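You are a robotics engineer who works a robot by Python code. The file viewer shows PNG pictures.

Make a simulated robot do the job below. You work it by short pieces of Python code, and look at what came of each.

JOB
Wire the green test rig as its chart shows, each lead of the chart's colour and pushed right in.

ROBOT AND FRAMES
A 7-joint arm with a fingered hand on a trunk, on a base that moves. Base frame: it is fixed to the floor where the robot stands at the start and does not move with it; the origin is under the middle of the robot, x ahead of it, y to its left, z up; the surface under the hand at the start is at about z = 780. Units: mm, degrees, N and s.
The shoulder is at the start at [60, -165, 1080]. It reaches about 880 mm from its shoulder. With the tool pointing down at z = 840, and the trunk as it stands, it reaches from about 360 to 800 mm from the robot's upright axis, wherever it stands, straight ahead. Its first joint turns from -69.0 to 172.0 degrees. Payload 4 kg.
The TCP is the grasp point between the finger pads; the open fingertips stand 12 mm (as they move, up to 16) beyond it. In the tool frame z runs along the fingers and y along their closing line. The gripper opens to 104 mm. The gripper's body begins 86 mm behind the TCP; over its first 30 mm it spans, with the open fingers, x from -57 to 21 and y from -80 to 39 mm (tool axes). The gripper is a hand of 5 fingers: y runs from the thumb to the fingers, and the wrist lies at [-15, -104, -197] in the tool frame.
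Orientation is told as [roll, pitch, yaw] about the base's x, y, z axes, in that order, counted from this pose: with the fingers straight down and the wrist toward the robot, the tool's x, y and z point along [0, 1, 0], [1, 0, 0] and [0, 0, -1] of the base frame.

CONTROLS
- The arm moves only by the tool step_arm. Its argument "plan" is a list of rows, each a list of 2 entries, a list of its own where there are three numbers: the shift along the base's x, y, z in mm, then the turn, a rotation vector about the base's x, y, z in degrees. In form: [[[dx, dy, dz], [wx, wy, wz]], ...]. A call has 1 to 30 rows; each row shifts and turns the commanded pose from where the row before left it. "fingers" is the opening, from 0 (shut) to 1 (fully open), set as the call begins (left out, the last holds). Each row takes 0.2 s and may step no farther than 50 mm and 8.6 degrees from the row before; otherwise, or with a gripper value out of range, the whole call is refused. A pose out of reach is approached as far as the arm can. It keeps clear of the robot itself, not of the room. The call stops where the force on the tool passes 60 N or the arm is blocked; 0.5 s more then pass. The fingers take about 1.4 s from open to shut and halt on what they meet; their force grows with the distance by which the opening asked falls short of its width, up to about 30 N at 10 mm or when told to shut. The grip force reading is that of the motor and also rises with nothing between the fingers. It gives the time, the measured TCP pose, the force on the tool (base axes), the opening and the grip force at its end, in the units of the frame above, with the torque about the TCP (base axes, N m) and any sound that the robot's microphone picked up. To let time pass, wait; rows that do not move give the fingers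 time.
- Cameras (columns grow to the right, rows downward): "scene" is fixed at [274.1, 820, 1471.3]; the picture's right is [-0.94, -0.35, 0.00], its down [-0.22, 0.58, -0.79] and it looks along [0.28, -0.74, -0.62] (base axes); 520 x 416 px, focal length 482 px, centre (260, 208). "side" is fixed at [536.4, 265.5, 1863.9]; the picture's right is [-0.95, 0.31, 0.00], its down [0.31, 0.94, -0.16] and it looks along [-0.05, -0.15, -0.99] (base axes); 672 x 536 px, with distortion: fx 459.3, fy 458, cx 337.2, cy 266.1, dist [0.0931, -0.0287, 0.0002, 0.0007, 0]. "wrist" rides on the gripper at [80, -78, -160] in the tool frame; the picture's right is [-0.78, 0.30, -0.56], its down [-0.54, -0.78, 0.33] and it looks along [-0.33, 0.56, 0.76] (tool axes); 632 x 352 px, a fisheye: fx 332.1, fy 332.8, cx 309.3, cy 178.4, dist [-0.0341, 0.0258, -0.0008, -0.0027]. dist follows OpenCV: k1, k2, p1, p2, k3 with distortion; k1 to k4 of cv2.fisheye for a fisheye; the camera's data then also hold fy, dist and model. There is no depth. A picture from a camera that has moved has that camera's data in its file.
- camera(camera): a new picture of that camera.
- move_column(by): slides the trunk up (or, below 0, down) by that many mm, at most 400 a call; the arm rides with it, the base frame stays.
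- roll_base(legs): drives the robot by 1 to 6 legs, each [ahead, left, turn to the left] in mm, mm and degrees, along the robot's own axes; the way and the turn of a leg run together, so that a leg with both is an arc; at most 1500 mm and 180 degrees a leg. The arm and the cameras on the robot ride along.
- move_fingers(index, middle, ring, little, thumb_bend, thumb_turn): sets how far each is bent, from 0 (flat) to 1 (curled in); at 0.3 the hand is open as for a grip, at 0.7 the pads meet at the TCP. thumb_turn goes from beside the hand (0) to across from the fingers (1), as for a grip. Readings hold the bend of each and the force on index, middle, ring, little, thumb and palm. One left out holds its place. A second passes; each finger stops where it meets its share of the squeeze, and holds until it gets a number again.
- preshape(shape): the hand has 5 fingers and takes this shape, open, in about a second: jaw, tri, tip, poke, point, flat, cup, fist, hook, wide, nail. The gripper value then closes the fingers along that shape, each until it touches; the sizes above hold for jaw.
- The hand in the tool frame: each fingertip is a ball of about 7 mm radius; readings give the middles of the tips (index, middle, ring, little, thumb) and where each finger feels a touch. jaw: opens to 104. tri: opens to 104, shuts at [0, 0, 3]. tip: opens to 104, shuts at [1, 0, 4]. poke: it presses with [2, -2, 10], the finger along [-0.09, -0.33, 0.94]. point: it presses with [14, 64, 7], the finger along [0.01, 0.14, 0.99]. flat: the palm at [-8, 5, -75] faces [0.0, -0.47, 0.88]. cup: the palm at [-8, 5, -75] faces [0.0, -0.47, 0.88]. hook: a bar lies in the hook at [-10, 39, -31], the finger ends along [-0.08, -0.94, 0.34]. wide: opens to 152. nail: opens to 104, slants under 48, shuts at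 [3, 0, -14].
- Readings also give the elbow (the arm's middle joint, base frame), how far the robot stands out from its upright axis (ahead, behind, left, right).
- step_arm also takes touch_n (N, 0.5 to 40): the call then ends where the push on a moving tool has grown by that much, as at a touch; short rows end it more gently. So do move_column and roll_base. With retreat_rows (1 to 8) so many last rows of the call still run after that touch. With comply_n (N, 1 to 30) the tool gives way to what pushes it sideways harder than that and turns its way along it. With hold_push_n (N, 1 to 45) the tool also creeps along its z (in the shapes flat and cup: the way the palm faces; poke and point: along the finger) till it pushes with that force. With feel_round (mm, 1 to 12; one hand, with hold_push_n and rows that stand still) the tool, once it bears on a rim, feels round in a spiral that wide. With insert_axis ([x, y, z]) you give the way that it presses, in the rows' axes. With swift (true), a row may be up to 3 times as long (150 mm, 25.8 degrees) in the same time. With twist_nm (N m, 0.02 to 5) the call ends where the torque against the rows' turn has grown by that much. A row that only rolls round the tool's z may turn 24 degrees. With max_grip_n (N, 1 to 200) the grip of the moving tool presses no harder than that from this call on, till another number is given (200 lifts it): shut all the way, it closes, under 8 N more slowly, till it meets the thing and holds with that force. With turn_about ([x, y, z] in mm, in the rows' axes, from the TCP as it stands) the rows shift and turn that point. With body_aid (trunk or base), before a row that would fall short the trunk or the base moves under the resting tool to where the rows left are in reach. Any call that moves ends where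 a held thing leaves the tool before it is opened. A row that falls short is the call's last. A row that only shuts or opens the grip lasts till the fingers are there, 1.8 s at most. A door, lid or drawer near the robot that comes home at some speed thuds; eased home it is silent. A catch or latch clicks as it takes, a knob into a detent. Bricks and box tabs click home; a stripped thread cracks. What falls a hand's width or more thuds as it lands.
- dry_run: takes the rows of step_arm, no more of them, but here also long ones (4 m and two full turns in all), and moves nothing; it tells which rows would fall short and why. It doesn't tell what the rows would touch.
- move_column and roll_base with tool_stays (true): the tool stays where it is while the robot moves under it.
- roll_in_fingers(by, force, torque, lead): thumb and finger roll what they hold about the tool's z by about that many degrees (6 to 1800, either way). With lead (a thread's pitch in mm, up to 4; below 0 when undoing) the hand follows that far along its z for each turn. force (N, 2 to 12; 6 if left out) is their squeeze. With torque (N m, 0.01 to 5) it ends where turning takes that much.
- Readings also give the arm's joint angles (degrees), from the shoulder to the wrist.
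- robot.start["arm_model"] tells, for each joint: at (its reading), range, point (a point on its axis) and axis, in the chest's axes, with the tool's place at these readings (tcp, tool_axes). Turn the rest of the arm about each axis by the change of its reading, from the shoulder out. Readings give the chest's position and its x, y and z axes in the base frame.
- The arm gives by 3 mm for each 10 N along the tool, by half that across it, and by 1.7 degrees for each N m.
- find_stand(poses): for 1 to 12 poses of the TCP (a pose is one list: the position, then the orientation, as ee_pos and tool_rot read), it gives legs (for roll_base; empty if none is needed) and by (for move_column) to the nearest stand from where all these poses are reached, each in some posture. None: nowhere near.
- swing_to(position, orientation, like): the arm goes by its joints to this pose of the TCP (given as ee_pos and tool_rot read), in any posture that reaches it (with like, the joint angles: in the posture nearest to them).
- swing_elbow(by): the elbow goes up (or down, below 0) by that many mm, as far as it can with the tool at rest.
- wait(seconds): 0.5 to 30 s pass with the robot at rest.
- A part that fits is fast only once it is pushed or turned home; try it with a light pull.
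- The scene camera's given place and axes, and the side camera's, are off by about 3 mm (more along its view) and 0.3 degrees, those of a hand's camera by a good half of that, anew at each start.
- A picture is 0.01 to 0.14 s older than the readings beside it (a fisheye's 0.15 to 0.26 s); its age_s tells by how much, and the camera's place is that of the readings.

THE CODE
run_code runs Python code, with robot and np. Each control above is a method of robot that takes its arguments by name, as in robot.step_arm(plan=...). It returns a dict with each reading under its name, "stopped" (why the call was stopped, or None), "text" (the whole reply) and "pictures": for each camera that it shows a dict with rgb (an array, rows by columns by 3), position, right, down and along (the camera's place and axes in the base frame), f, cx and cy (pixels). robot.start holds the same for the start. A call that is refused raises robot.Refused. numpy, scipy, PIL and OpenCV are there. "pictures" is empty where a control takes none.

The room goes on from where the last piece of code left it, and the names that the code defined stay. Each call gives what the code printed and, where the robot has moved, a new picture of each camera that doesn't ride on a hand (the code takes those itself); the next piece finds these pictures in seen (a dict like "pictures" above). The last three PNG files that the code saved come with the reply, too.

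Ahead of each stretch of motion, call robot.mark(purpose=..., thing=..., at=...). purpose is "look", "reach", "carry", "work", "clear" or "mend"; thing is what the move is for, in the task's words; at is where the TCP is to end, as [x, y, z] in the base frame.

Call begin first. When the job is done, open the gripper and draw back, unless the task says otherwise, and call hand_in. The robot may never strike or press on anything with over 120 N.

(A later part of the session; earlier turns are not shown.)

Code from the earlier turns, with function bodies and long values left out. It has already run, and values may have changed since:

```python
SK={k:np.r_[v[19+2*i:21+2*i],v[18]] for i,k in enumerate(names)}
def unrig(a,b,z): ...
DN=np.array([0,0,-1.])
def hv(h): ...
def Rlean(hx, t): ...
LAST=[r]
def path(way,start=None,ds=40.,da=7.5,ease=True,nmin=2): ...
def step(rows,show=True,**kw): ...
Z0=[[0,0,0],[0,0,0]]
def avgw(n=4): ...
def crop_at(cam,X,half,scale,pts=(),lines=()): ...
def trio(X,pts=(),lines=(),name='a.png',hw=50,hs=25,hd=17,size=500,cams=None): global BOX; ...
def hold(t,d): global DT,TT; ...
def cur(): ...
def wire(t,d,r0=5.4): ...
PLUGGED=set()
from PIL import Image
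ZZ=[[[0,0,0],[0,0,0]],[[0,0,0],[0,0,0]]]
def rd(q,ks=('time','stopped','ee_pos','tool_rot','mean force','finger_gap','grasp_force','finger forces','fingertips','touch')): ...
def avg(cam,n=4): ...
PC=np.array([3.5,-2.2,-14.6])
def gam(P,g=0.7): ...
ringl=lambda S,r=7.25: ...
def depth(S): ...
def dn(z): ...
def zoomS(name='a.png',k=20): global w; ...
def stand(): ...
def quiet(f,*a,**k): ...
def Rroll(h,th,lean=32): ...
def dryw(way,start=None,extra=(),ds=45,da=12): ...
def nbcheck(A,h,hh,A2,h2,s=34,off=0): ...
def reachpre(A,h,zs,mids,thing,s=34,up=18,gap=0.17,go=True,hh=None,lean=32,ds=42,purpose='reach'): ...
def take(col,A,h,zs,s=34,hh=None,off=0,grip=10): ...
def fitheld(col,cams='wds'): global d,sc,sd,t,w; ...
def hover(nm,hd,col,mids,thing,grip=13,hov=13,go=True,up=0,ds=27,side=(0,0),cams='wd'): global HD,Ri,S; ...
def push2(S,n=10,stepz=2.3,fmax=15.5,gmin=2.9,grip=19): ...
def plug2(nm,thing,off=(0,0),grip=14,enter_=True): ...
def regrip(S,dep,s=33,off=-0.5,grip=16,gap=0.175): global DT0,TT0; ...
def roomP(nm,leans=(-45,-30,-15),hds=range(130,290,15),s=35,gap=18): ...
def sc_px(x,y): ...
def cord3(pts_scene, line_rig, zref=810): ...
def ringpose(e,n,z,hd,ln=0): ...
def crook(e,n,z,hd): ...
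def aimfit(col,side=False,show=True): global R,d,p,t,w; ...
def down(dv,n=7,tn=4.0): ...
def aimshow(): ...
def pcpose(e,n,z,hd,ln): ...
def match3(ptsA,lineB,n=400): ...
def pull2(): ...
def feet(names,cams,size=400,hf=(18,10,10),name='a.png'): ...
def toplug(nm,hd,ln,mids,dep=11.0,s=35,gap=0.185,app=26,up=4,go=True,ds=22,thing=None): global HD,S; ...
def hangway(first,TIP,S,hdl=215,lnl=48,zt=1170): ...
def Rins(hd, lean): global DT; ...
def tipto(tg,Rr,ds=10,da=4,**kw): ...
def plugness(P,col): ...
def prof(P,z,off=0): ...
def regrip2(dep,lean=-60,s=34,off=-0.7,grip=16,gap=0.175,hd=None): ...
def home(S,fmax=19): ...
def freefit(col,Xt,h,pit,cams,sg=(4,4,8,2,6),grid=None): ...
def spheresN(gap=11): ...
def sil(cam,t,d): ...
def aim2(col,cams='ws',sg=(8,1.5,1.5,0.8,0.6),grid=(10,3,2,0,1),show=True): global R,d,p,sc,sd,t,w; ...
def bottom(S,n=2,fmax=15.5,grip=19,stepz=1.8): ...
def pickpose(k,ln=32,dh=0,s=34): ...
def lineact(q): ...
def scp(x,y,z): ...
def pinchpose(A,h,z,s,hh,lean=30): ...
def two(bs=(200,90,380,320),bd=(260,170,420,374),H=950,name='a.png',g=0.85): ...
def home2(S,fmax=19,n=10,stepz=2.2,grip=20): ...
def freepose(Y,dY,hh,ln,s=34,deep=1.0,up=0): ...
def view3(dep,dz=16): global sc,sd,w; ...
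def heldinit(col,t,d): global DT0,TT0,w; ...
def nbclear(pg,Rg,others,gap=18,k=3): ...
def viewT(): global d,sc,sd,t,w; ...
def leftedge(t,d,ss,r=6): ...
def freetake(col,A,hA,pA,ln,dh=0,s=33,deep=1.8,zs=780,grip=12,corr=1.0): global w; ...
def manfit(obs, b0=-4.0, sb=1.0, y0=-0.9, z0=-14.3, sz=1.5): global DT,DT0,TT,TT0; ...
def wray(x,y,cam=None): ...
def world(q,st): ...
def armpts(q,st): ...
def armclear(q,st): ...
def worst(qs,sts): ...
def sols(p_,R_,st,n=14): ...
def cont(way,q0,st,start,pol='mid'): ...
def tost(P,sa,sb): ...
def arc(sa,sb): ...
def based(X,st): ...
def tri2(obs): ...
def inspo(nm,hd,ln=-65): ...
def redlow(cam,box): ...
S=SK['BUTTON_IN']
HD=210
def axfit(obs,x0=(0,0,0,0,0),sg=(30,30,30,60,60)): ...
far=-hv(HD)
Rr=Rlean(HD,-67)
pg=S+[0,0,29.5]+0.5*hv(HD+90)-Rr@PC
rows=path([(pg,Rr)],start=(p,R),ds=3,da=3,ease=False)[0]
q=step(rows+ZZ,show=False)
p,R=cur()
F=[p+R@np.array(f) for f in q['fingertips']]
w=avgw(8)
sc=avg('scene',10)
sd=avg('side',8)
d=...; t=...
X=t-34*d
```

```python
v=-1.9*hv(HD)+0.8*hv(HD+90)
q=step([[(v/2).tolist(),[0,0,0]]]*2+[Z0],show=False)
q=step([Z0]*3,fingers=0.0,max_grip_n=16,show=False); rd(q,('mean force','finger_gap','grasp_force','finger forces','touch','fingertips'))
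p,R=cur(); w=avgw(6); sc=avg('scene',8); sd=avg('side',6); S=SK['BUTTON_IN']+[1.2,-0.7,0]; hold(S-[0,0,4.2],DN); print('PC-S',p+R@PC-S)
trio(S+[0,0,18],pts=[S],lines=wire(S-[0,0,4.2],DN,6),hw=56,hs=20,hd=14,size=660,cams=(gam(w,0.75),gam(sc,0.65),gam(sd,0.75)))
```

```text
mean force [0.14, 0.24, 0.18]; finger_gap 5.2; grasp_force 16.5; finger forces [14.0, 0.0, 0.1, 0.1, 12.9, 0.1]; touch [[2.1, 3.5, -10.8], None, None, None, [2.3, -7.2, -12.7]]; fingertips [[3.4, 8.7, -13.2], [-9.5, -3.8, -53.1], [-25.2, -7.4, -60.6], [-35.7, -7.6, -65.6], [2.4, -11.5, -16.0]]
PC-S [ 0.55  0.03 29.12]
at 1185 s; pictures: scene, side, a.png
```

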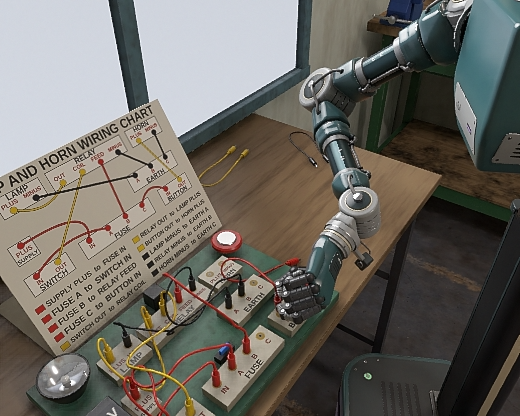

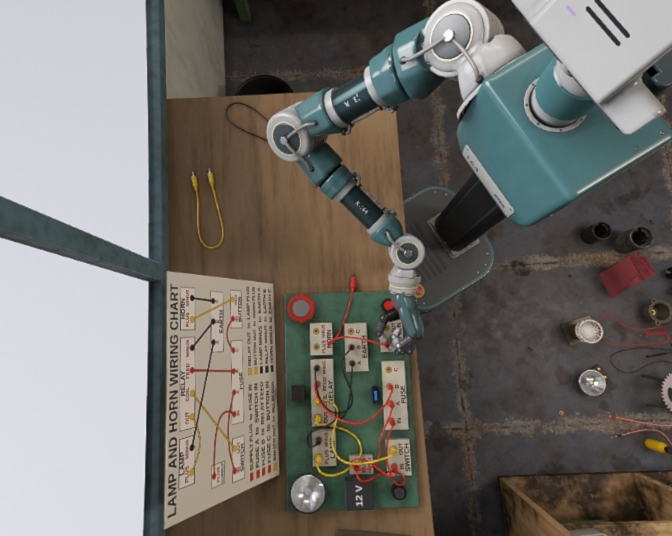

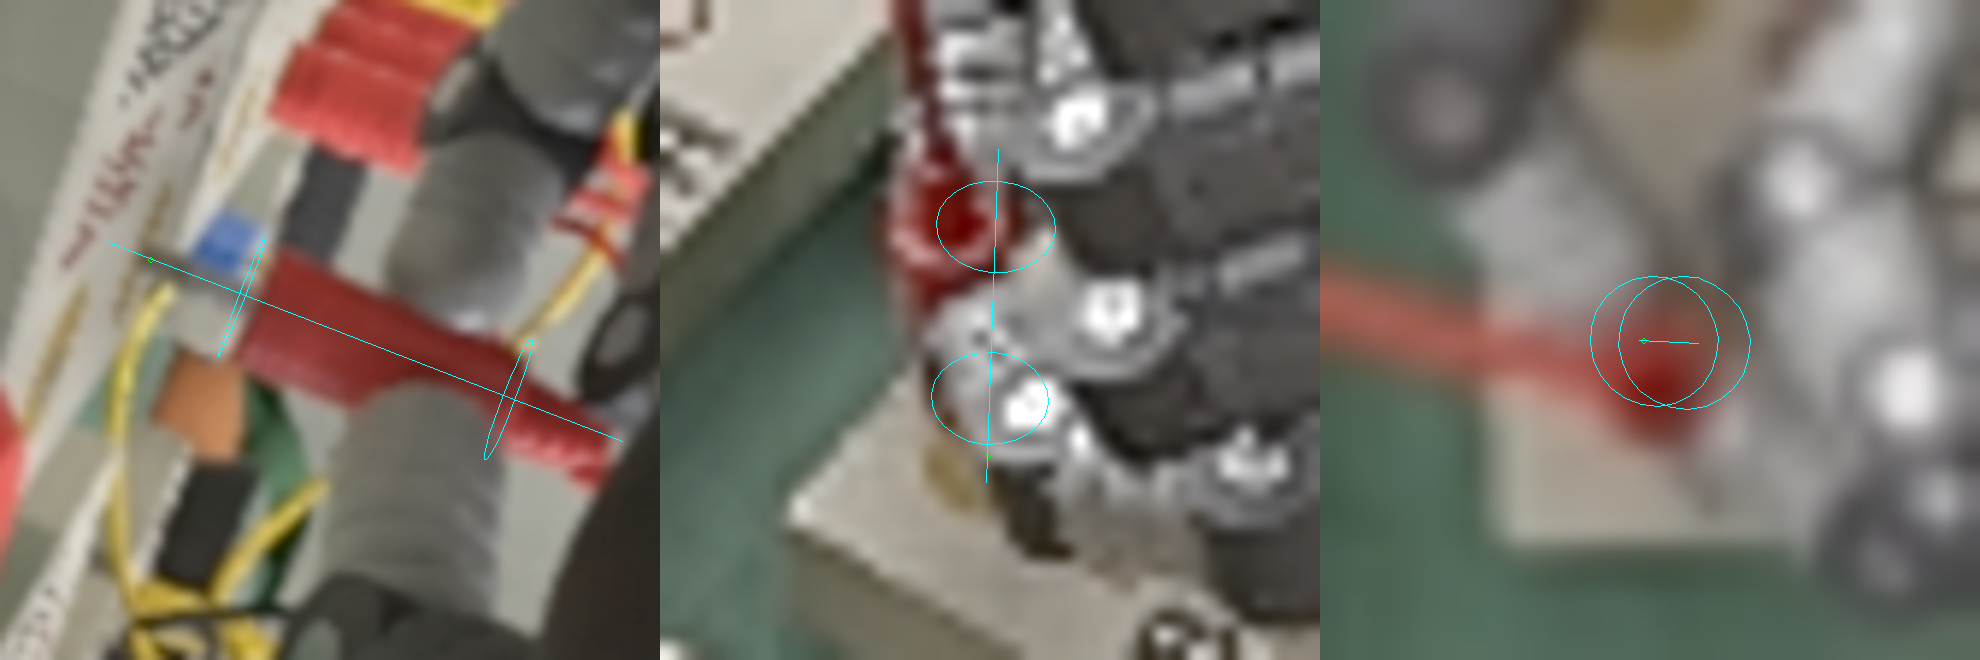

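```python
robot.mark(purpose='work',thing='red plug into BUTTON IN',at=(p-[0,0,10]).tolist())
q=step([[[-1.05,-0.66,-0.5],[0,0,0]]]*3+ZZ,show=False); hold(S-[0,0,4.0],DN); lineact(q)
for i in range(3):
    if q['finger_gap']<4.3 or q['mean force'][2]>6.5: break
    q=step([[(0.15*far+[0,0,-1.8]).tolist(),[0,0,0]]]+ZZ,show=False); lineact(q)
p,R=cur(); w=avgw(8); sc=avg('scene',8); sd=avg('side',6); dep=depth(S)
trio(S+[0,0,18],pts=[S],lines=wire(S-[0,0,dep],DN,6),hw=56,hs=20,hd=14,size=660,cams=(gam(w,0.75),gam(sc,0.65),gam(sd,0.75)))
```

```text
F [1.04, 1.05, 1.93] gap 5.1 line near 4.2 index 0.6 | pinch near -0.2 index -0.4 up 26.7 | depth 4.0 []
F [0.91, 1.24, 3.91] gap 5.1 line near -5.0 index 6.2 | pinch near -0.2 index 1.2 up 25.1 | depth 5.6 []
F [1.27, 0.77, 2.77] gap 5.1 line near 5.0 index 8.3 | pinch near 1.2 index 1.0 up 23.0 | depth 7.7 []
F [0.71, 1.25, 4.71] gap 5.1 line near 1.2 index 5.8 | pinch near -0.1 index 0.7 up 22.3 | depth 8.6 []
at 1188 s; pictures: scene, side, a.png
```

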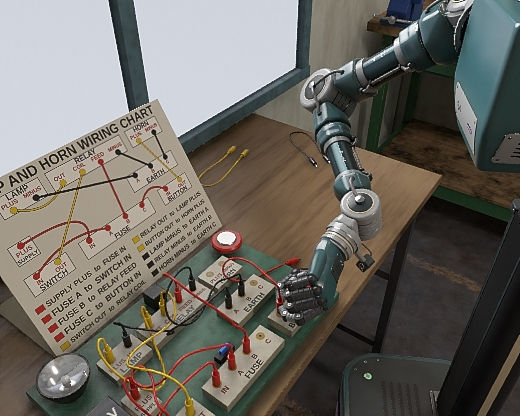

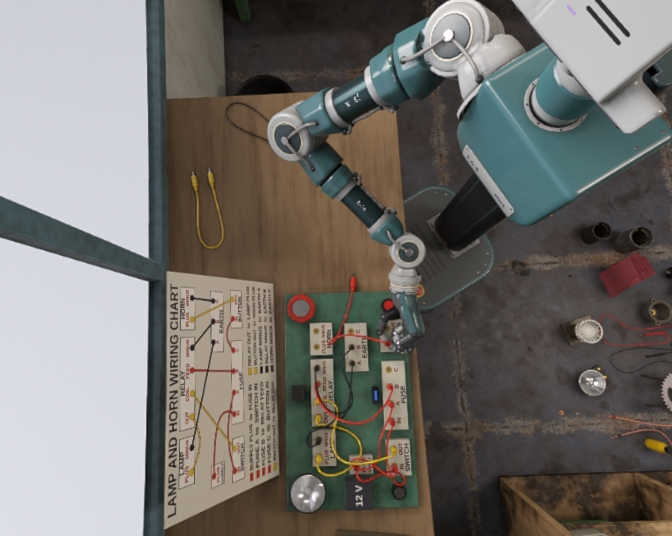

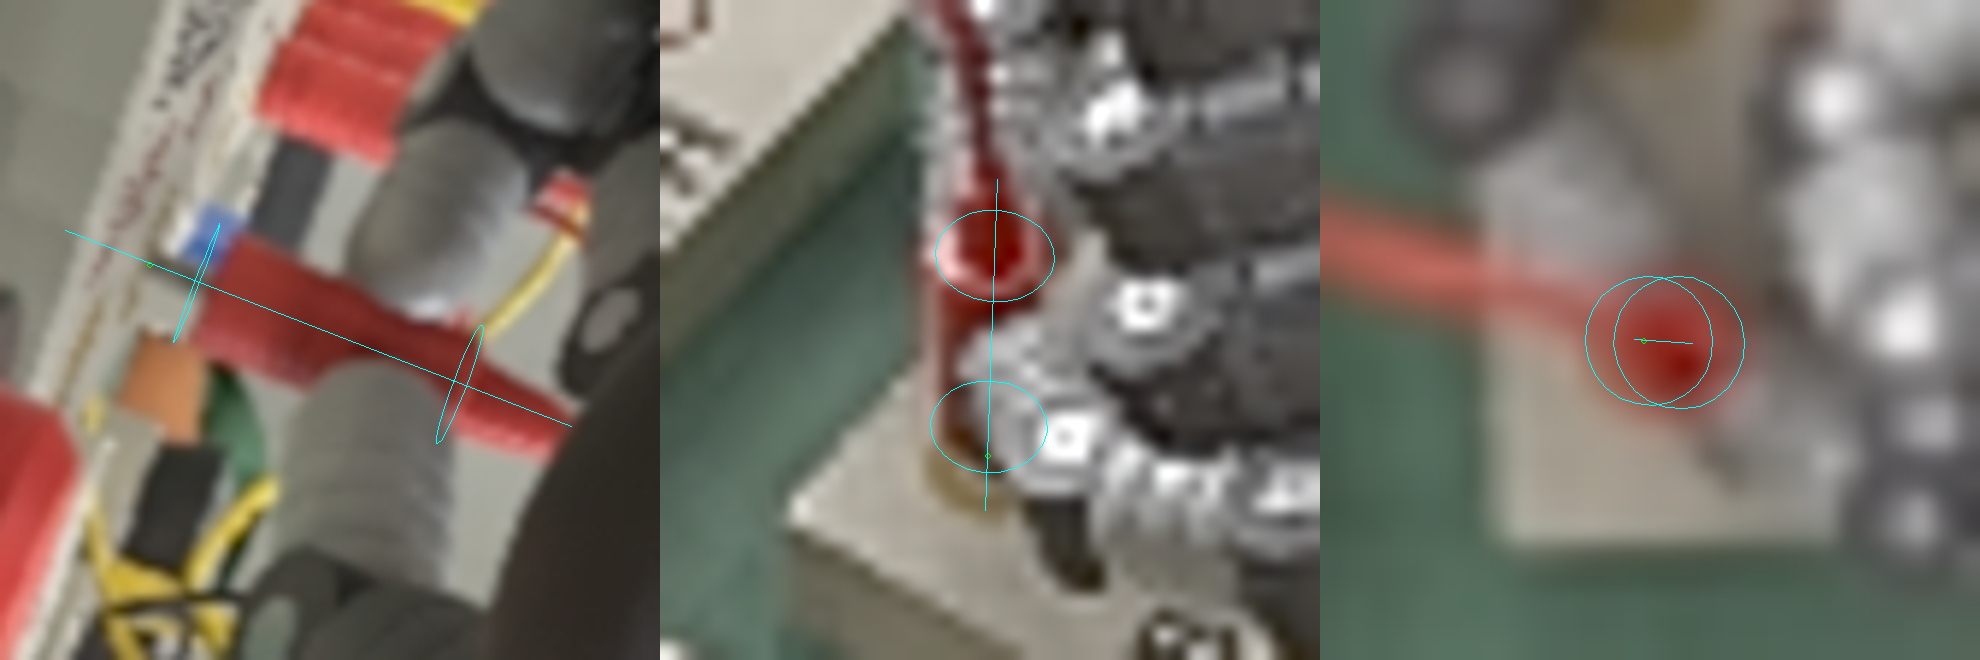

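```python
hold(S-[0,0,7.5],DN)
r=home2(S,grip=18); print(r); rd(LAST[0],('mean force','finger_gap','finger forces','touch'))
if r=='home': pull2()
view3(13.4,14)
```

```text
F [1.23, 0.71, 6.87] gap 5.2 line near 0.5 index 3.8 | pinch near 0.3 index 1.1 up 20.2 | depth 9.2 []
F [0.21, 0.66, 9.26] gap 5.4 line near -0.2 index 3.2 | pinch near -1.1 index 1.3 up 20.7 | depth 8.8 []
F [0.92, 0.25, 11.0] gap 5.5 line near 1.2 index 5.0 | pinch near -0.4 index 1.7 up 20.2 | depth 10.5 []
F [0.19, -0.48, 9.28] gap 5.3 line near -1.6 index 5.3 | pinch near 0.0 index 1.5 up 16.5 | depth 14.3 [('heard', 'snap')]
F [0.35, -0.48, 12.35] gap 5.3 line near -1.6 index 1.0 | pinch near -0.8 index 1.2 up 14.9 | depth 14.7 []
F [-0.25, -0.41, 14.91] gap 5.8 line near -2.4 index 4.6 | pinch near -0.7 index 2.2 up 12.8 | depth 16.8 []
home
mean force [-0.25, -0.41, 14.91]; finger_gap 5.8; finger forces [18.4, 0.0, 0.0, 0.0, 17.8, 0.1]; touch [[3.7, 4.6, -8.7], None, None, None, [2.9, -7.3, -12.2]]
pull [-0.51, 1.05, -3.41] 5.0 depth 8.6 []
at 1196 s; pictures: scene, side, a.png
```

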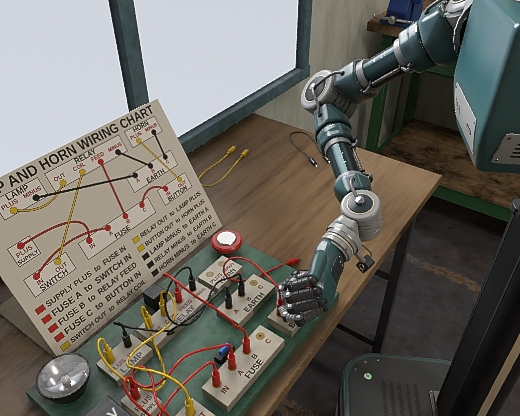

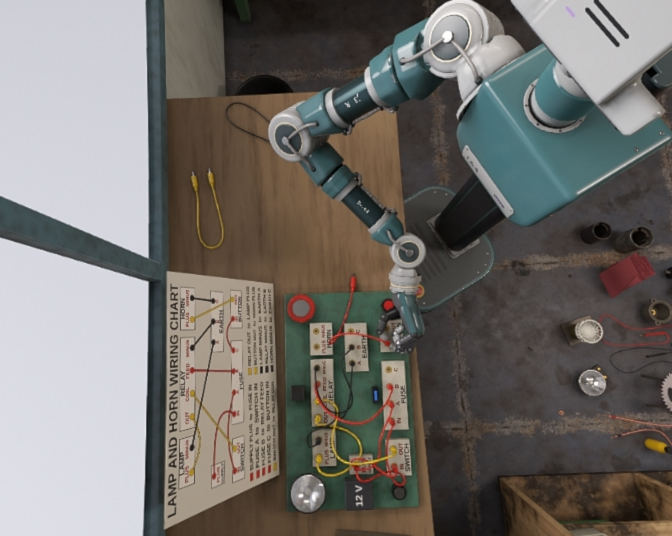

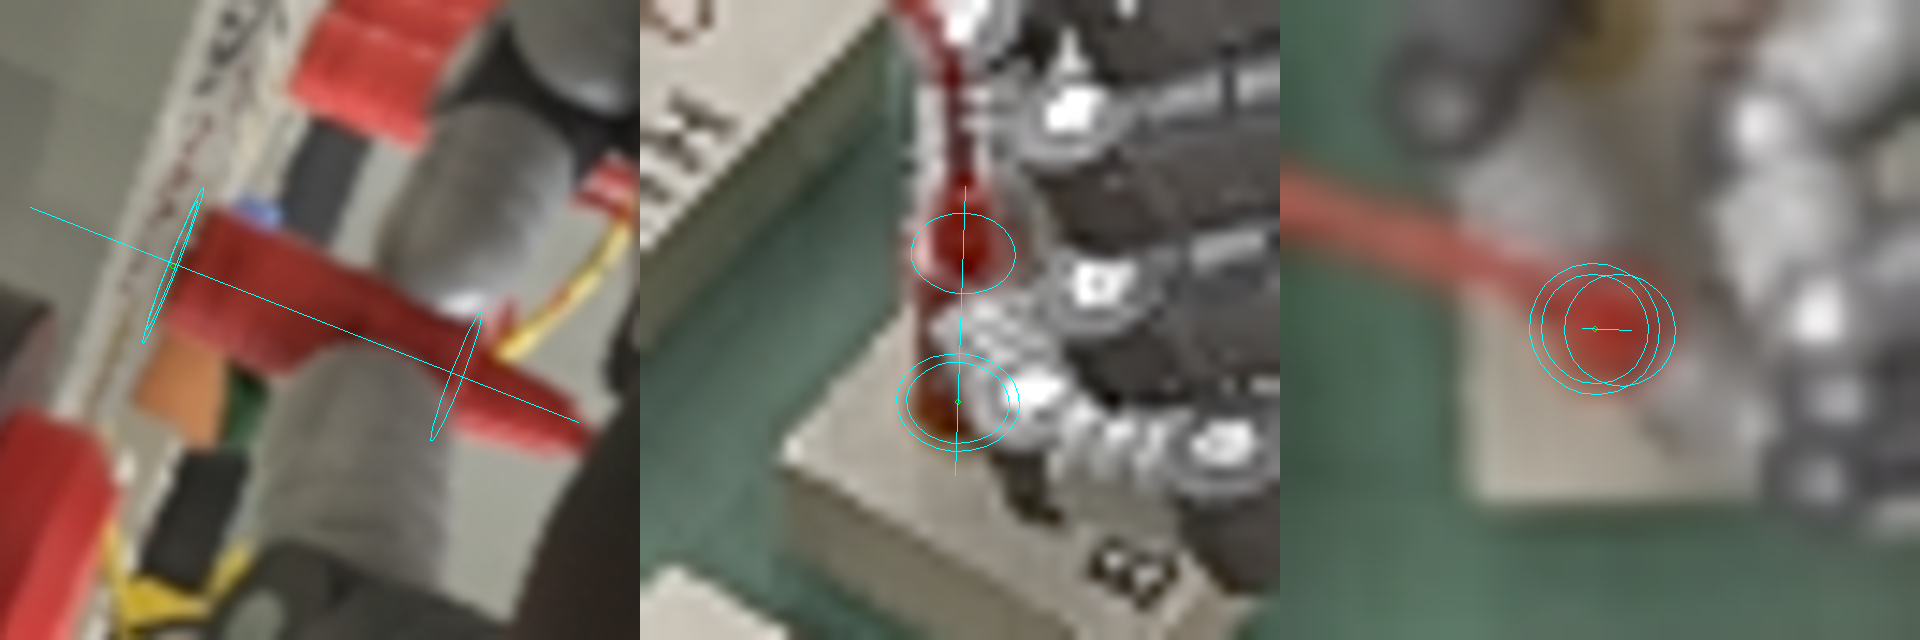

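```python
w=avgw(16)
I=Image.new('RGB',(1600,800))
im,box=crop_at(gam(w,0.8),S+[0,0,2],20,20,[],[]); I.paste(im,(0,0))
im,box=crop_at(gam(w,0.8),S+[0,0,2],20,20,[S],wire(S-[0,0,13.6],DN,6)+[ringl(S),ringl(SK['BUTTON_OUT']+[1.2,-0.7,0])]); I.paste(im,(800,0)); I.save('a.png'); print(w['position']-S)
```

```text
[-106.7  -149.25   10.15]
at 1196 s; pictures: a.png
```

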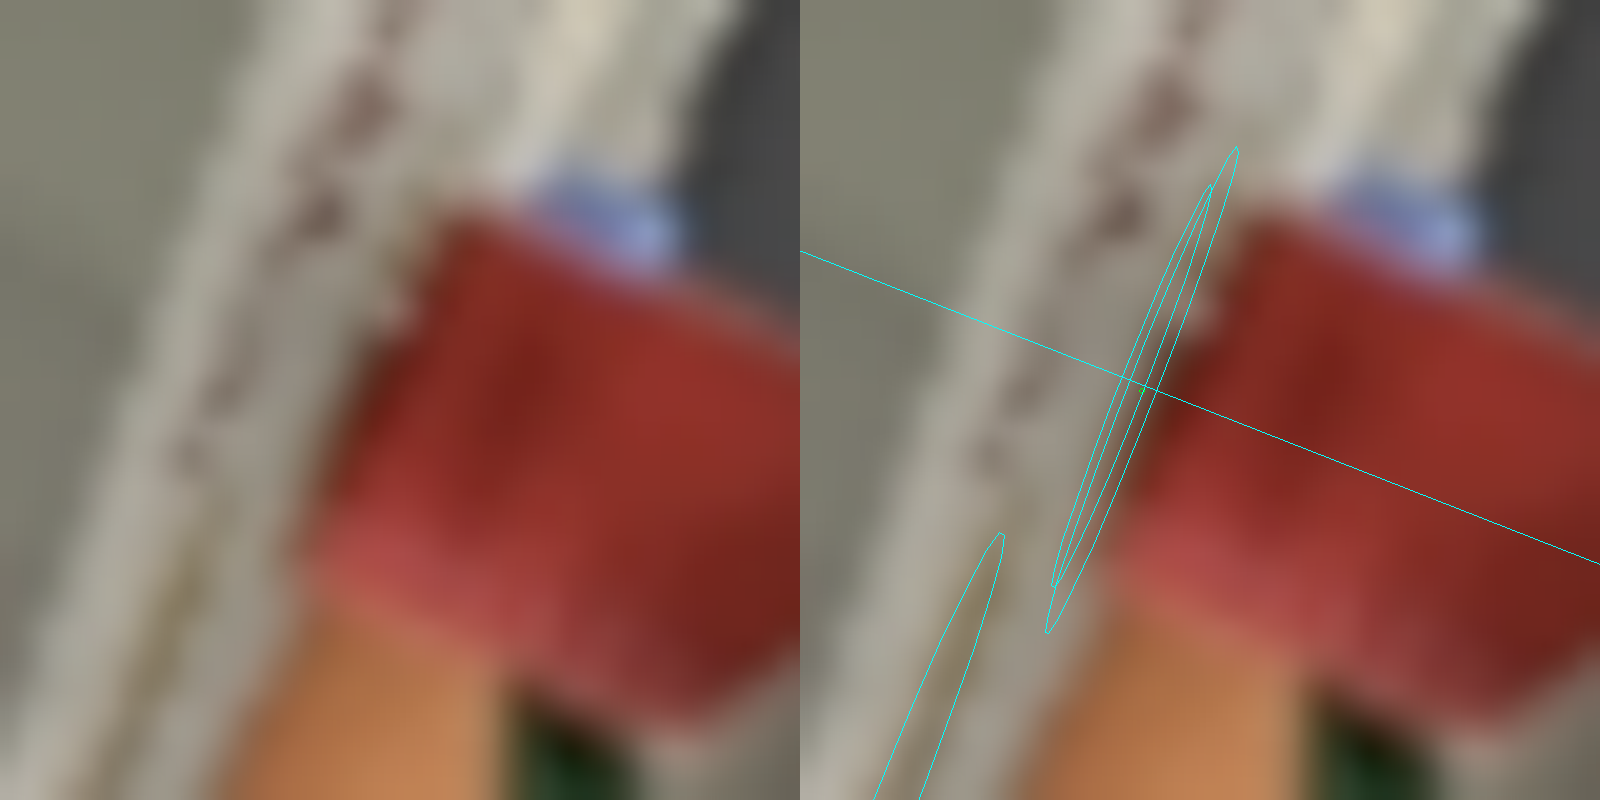

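```python
def footpic(name='a.png',nb=None):
    global w
    w=avgw(12); I=Image.new('RGB',(1600,800))
    im,box=crop_at(gam(w,0.8),S+[0,0,2],20,20,[],[]); I.paste(im,(0,0))
    im,box=crop_at(gam(w,0.8),S+[0,0,2],20,20,[S],wire(S-[0,0,13.6],DN,6)+[ringl(S)]+([ringl(nb)] if nb is not None else [])); I.paste(im,(800,0)); I.save(name); print('camera',w['position']-S)
q=step([[[0.1,-0.1,-2.5],[0,0,0]]]*4+ZZ,show=False); lineact(q)
footpic(nb=SK['BUTTON_OUT']+[1.2,-0.7,0])
```

```text
F [-0.42, 0.25, 8.05] gap 5.3 line near 3.1 index 1.0 | pinch near -0.6 index 0.1 up 16.7 | depth 12.3 []
camera [-106.34 -149.64    5.35]
at 1197 s; pictures: scene, side, a.png
```

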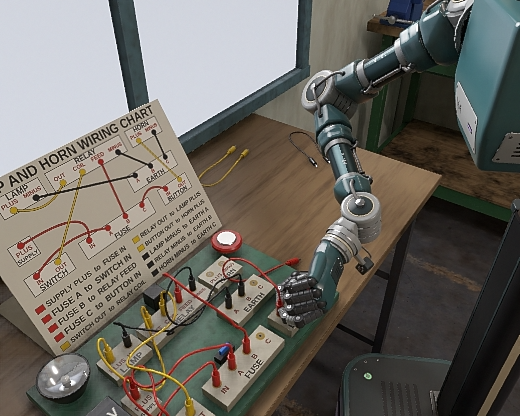

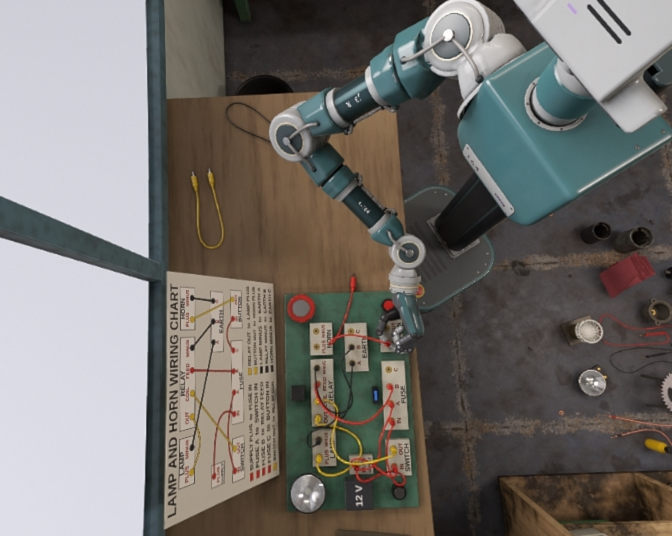

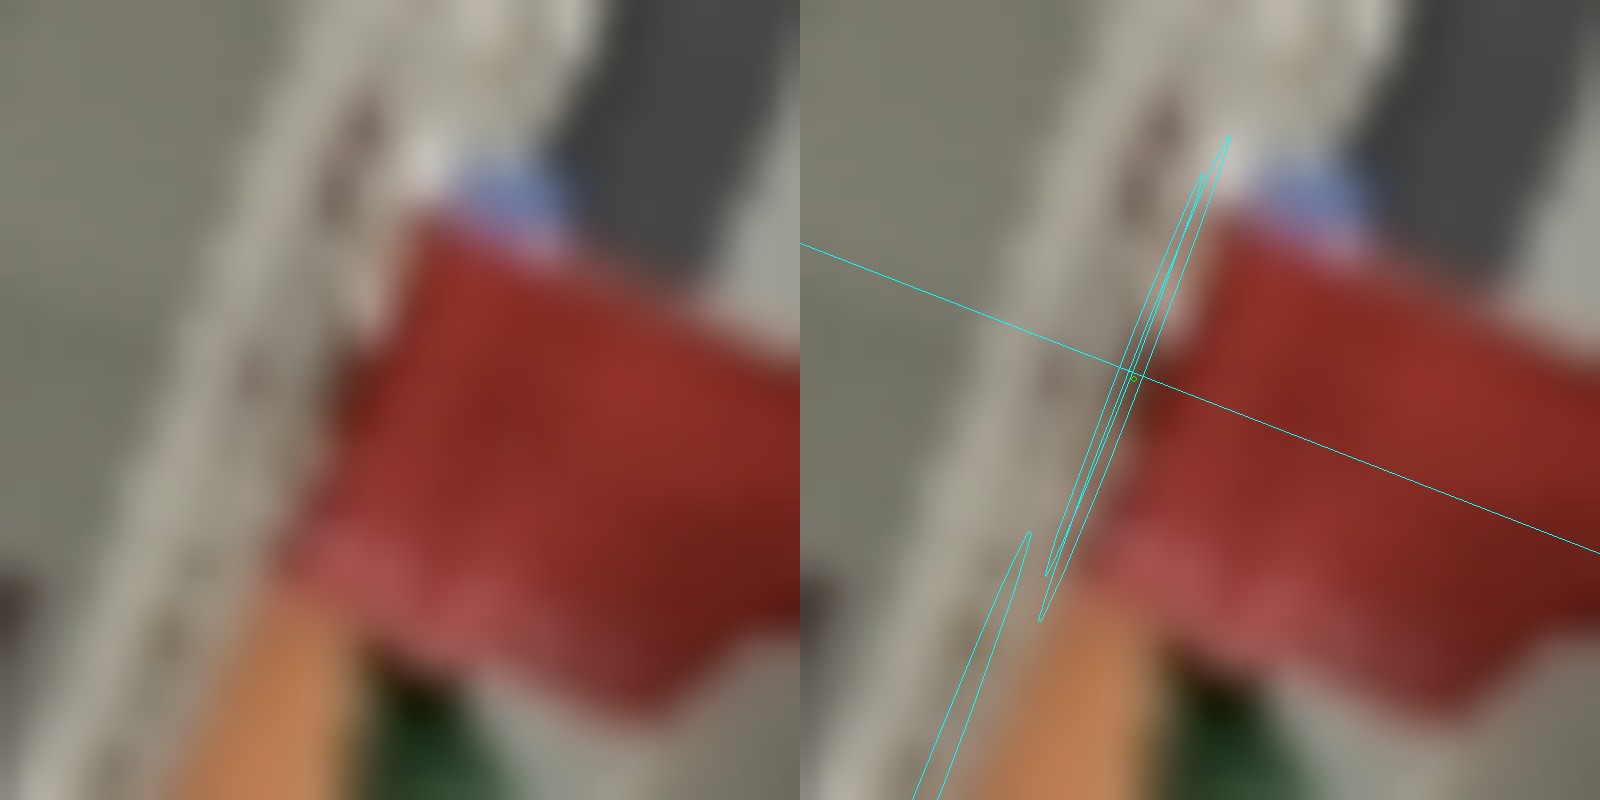

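```python
for i in range(4):
    q=step([[[-0.05,-0.05,-1.8],[0,0,0]]]+ZZ,show=False,max_grip_n=20); lineact(q)
    if q['mean force'][2]>14.5 or q['finger_gap']<4: break
footpic(nb=SK['BUTTON_OUT']+[1.2,-0.7,0])
```

```text
F [-0.91, 0.26, 7.65] gap 5.7 line near -4.5 index 4.3 | pinch near -0.7 index 0.7 up 16.3 | depth 13.9 []
F [-0.44, -0.63, 11.22] gap 5.9 line near -3.4 index 3.0 | pinch near -1.4 index 1.7 up 14.5 | depth 15.8 []
F [0.1, 0.42, 12.56] gap 5.9 line near -5.5 index 6.5 | pinch near -1.0 index 1.9 up 14.5 | depth 15.9 []
F [0.95, 0.46, 15.98] gap 5.9 line near 0.6 index 5.3 | pinch near 0.3 index 1.8 up 15.3 | depth 16.1 []
camera [-107.56 -148.59    0.98]
at 1200 s; pictures: scene, side, a.png
```

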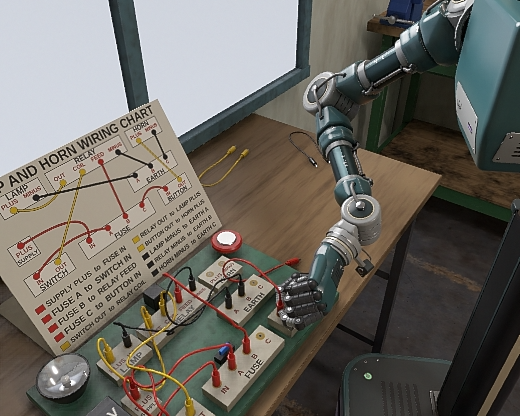

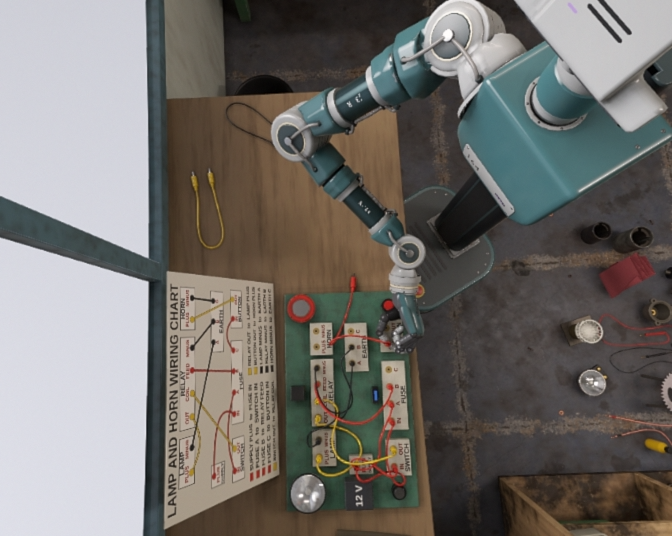

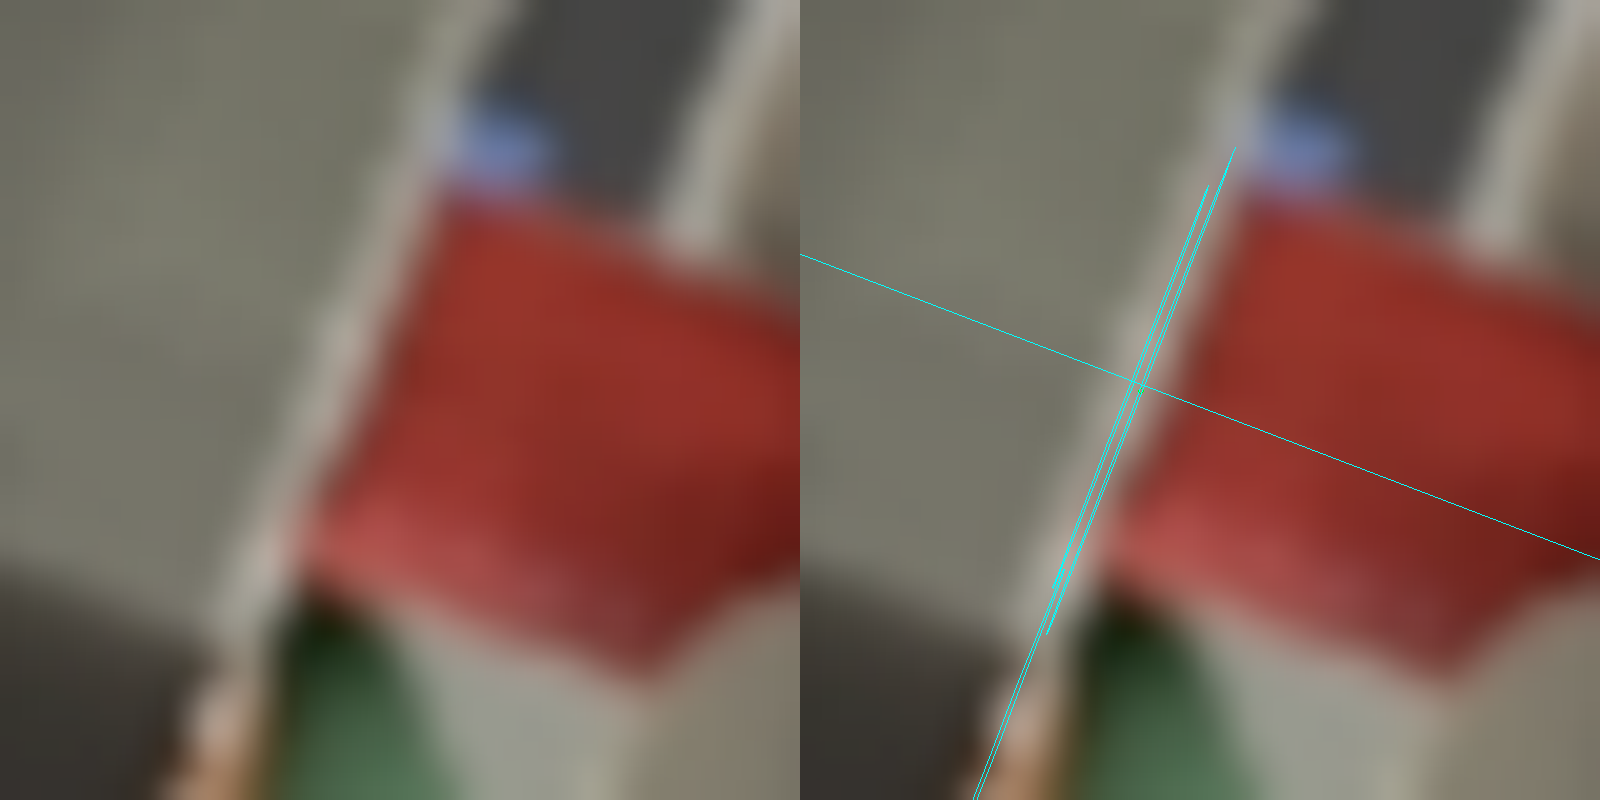

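```python
robot.mark(purpose='clear',thing='red plug in BUTTON IN',at=(cur()[0]+[0,0,10]).tolist())
q=step([[[0,0,2.8],[0,0,0]]]*3,show=False); rd(q,('wrist_force','finger_gap'))
q=step([[[0,0,1.0],[0,0,0]],Z0,Z0],fingers=0.175,show=False); rd(q,('mean force','finger_gap','finger forces'))
footpic(nb=SK['BUTTON_OUT']+[1.2,-0.7,0])
sc=avg('scene',8); sd=avg('side',6)
trio(S+[0,0,14],pts=[S],lines=wire(S-[0,0,13.4],DN,6),hw=50,hs=22,hd=16,size=640,cams=(gam(w,0.8),gam(sc,0.65),gam(sd,0.75)),name='b.png')
```

```text
wrist_force [-0.2, 3.8, 0.1]; finger_gap 5.6
mean force [-0.52, 0.05, -0.07]; finger_gap 19.1; finger forces [0.0, 0.0, 0.1, 0.1, 0.0, 0.0]
camera [-106.05 -150.26    1.34]
at 1203 s; pictures: scene, side, a.png, b.png
```

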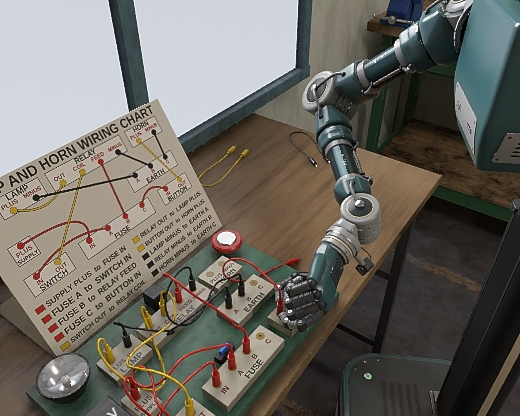

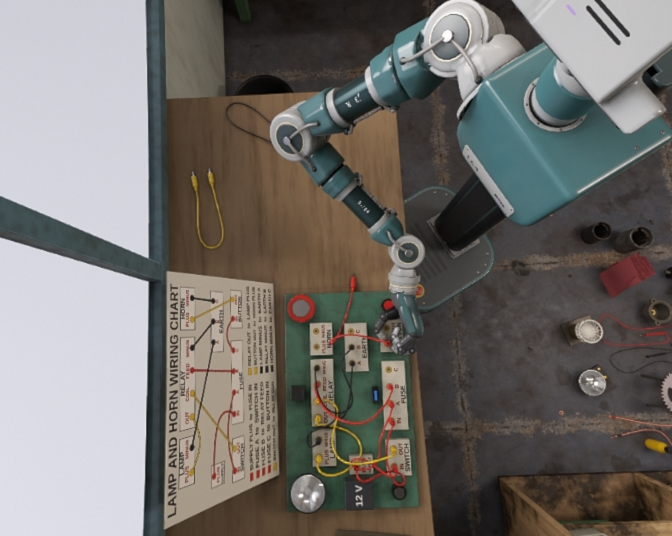

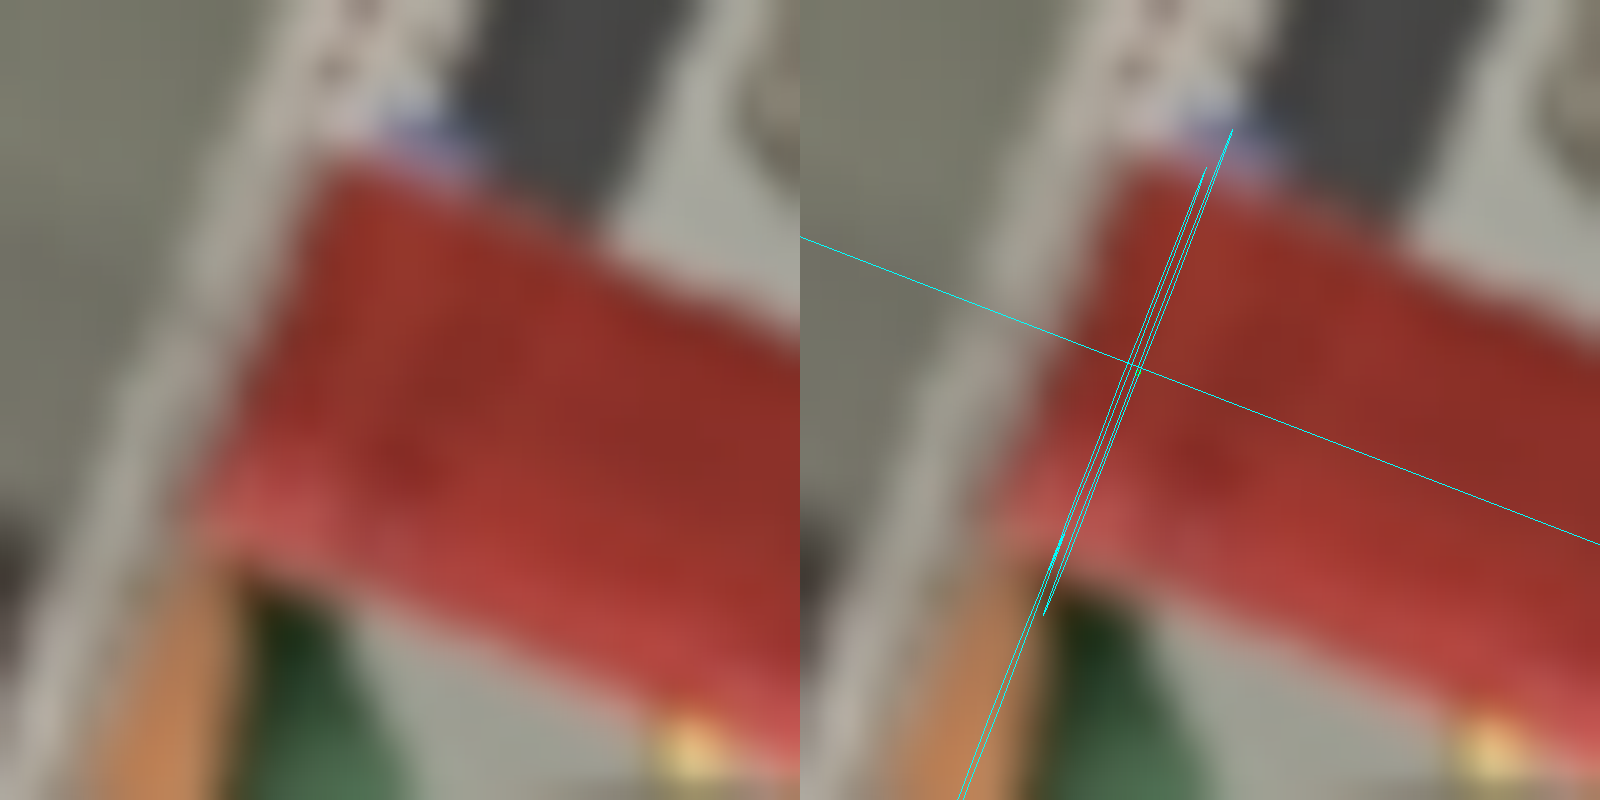

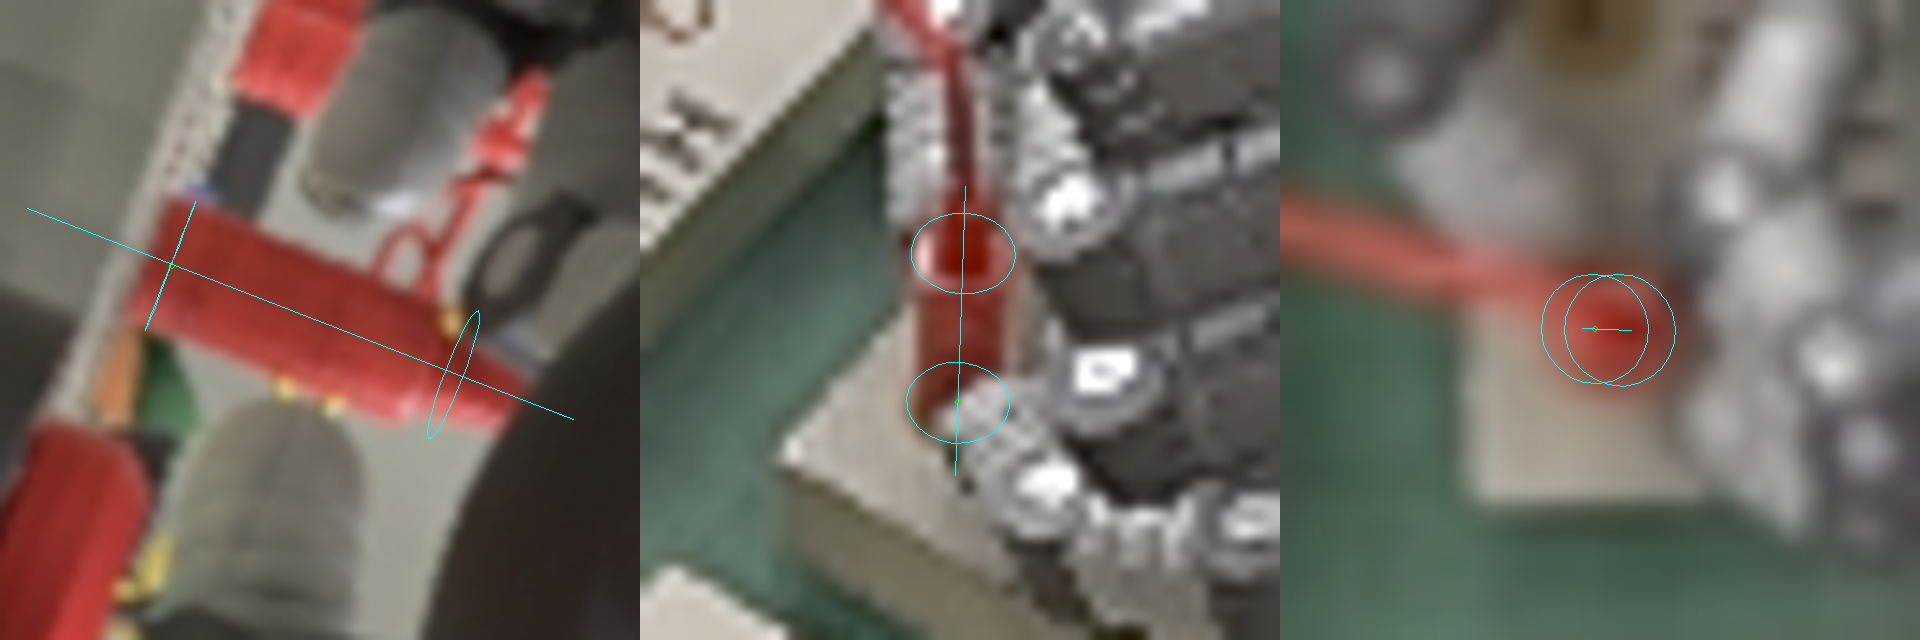

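```python
PLUGGED.add('BUTTON_IN')
sc=avg('scene',12); sd=avg('side',12); X=unrig(-105,-80,795)
trio(X,hw=30,hs=30,hd=22,size=660,cams=(gam(sc,0.7),gam(sc,0.7),gam(sd,0.75)))
Image.fromarray(gam(sd,0.75)['rgb']).crop((270,255,430,415)).resize((960,960),Image.LANCZOS).save('b.png')
```

```text
at 1203 s; pictures: a.png, b.png
```

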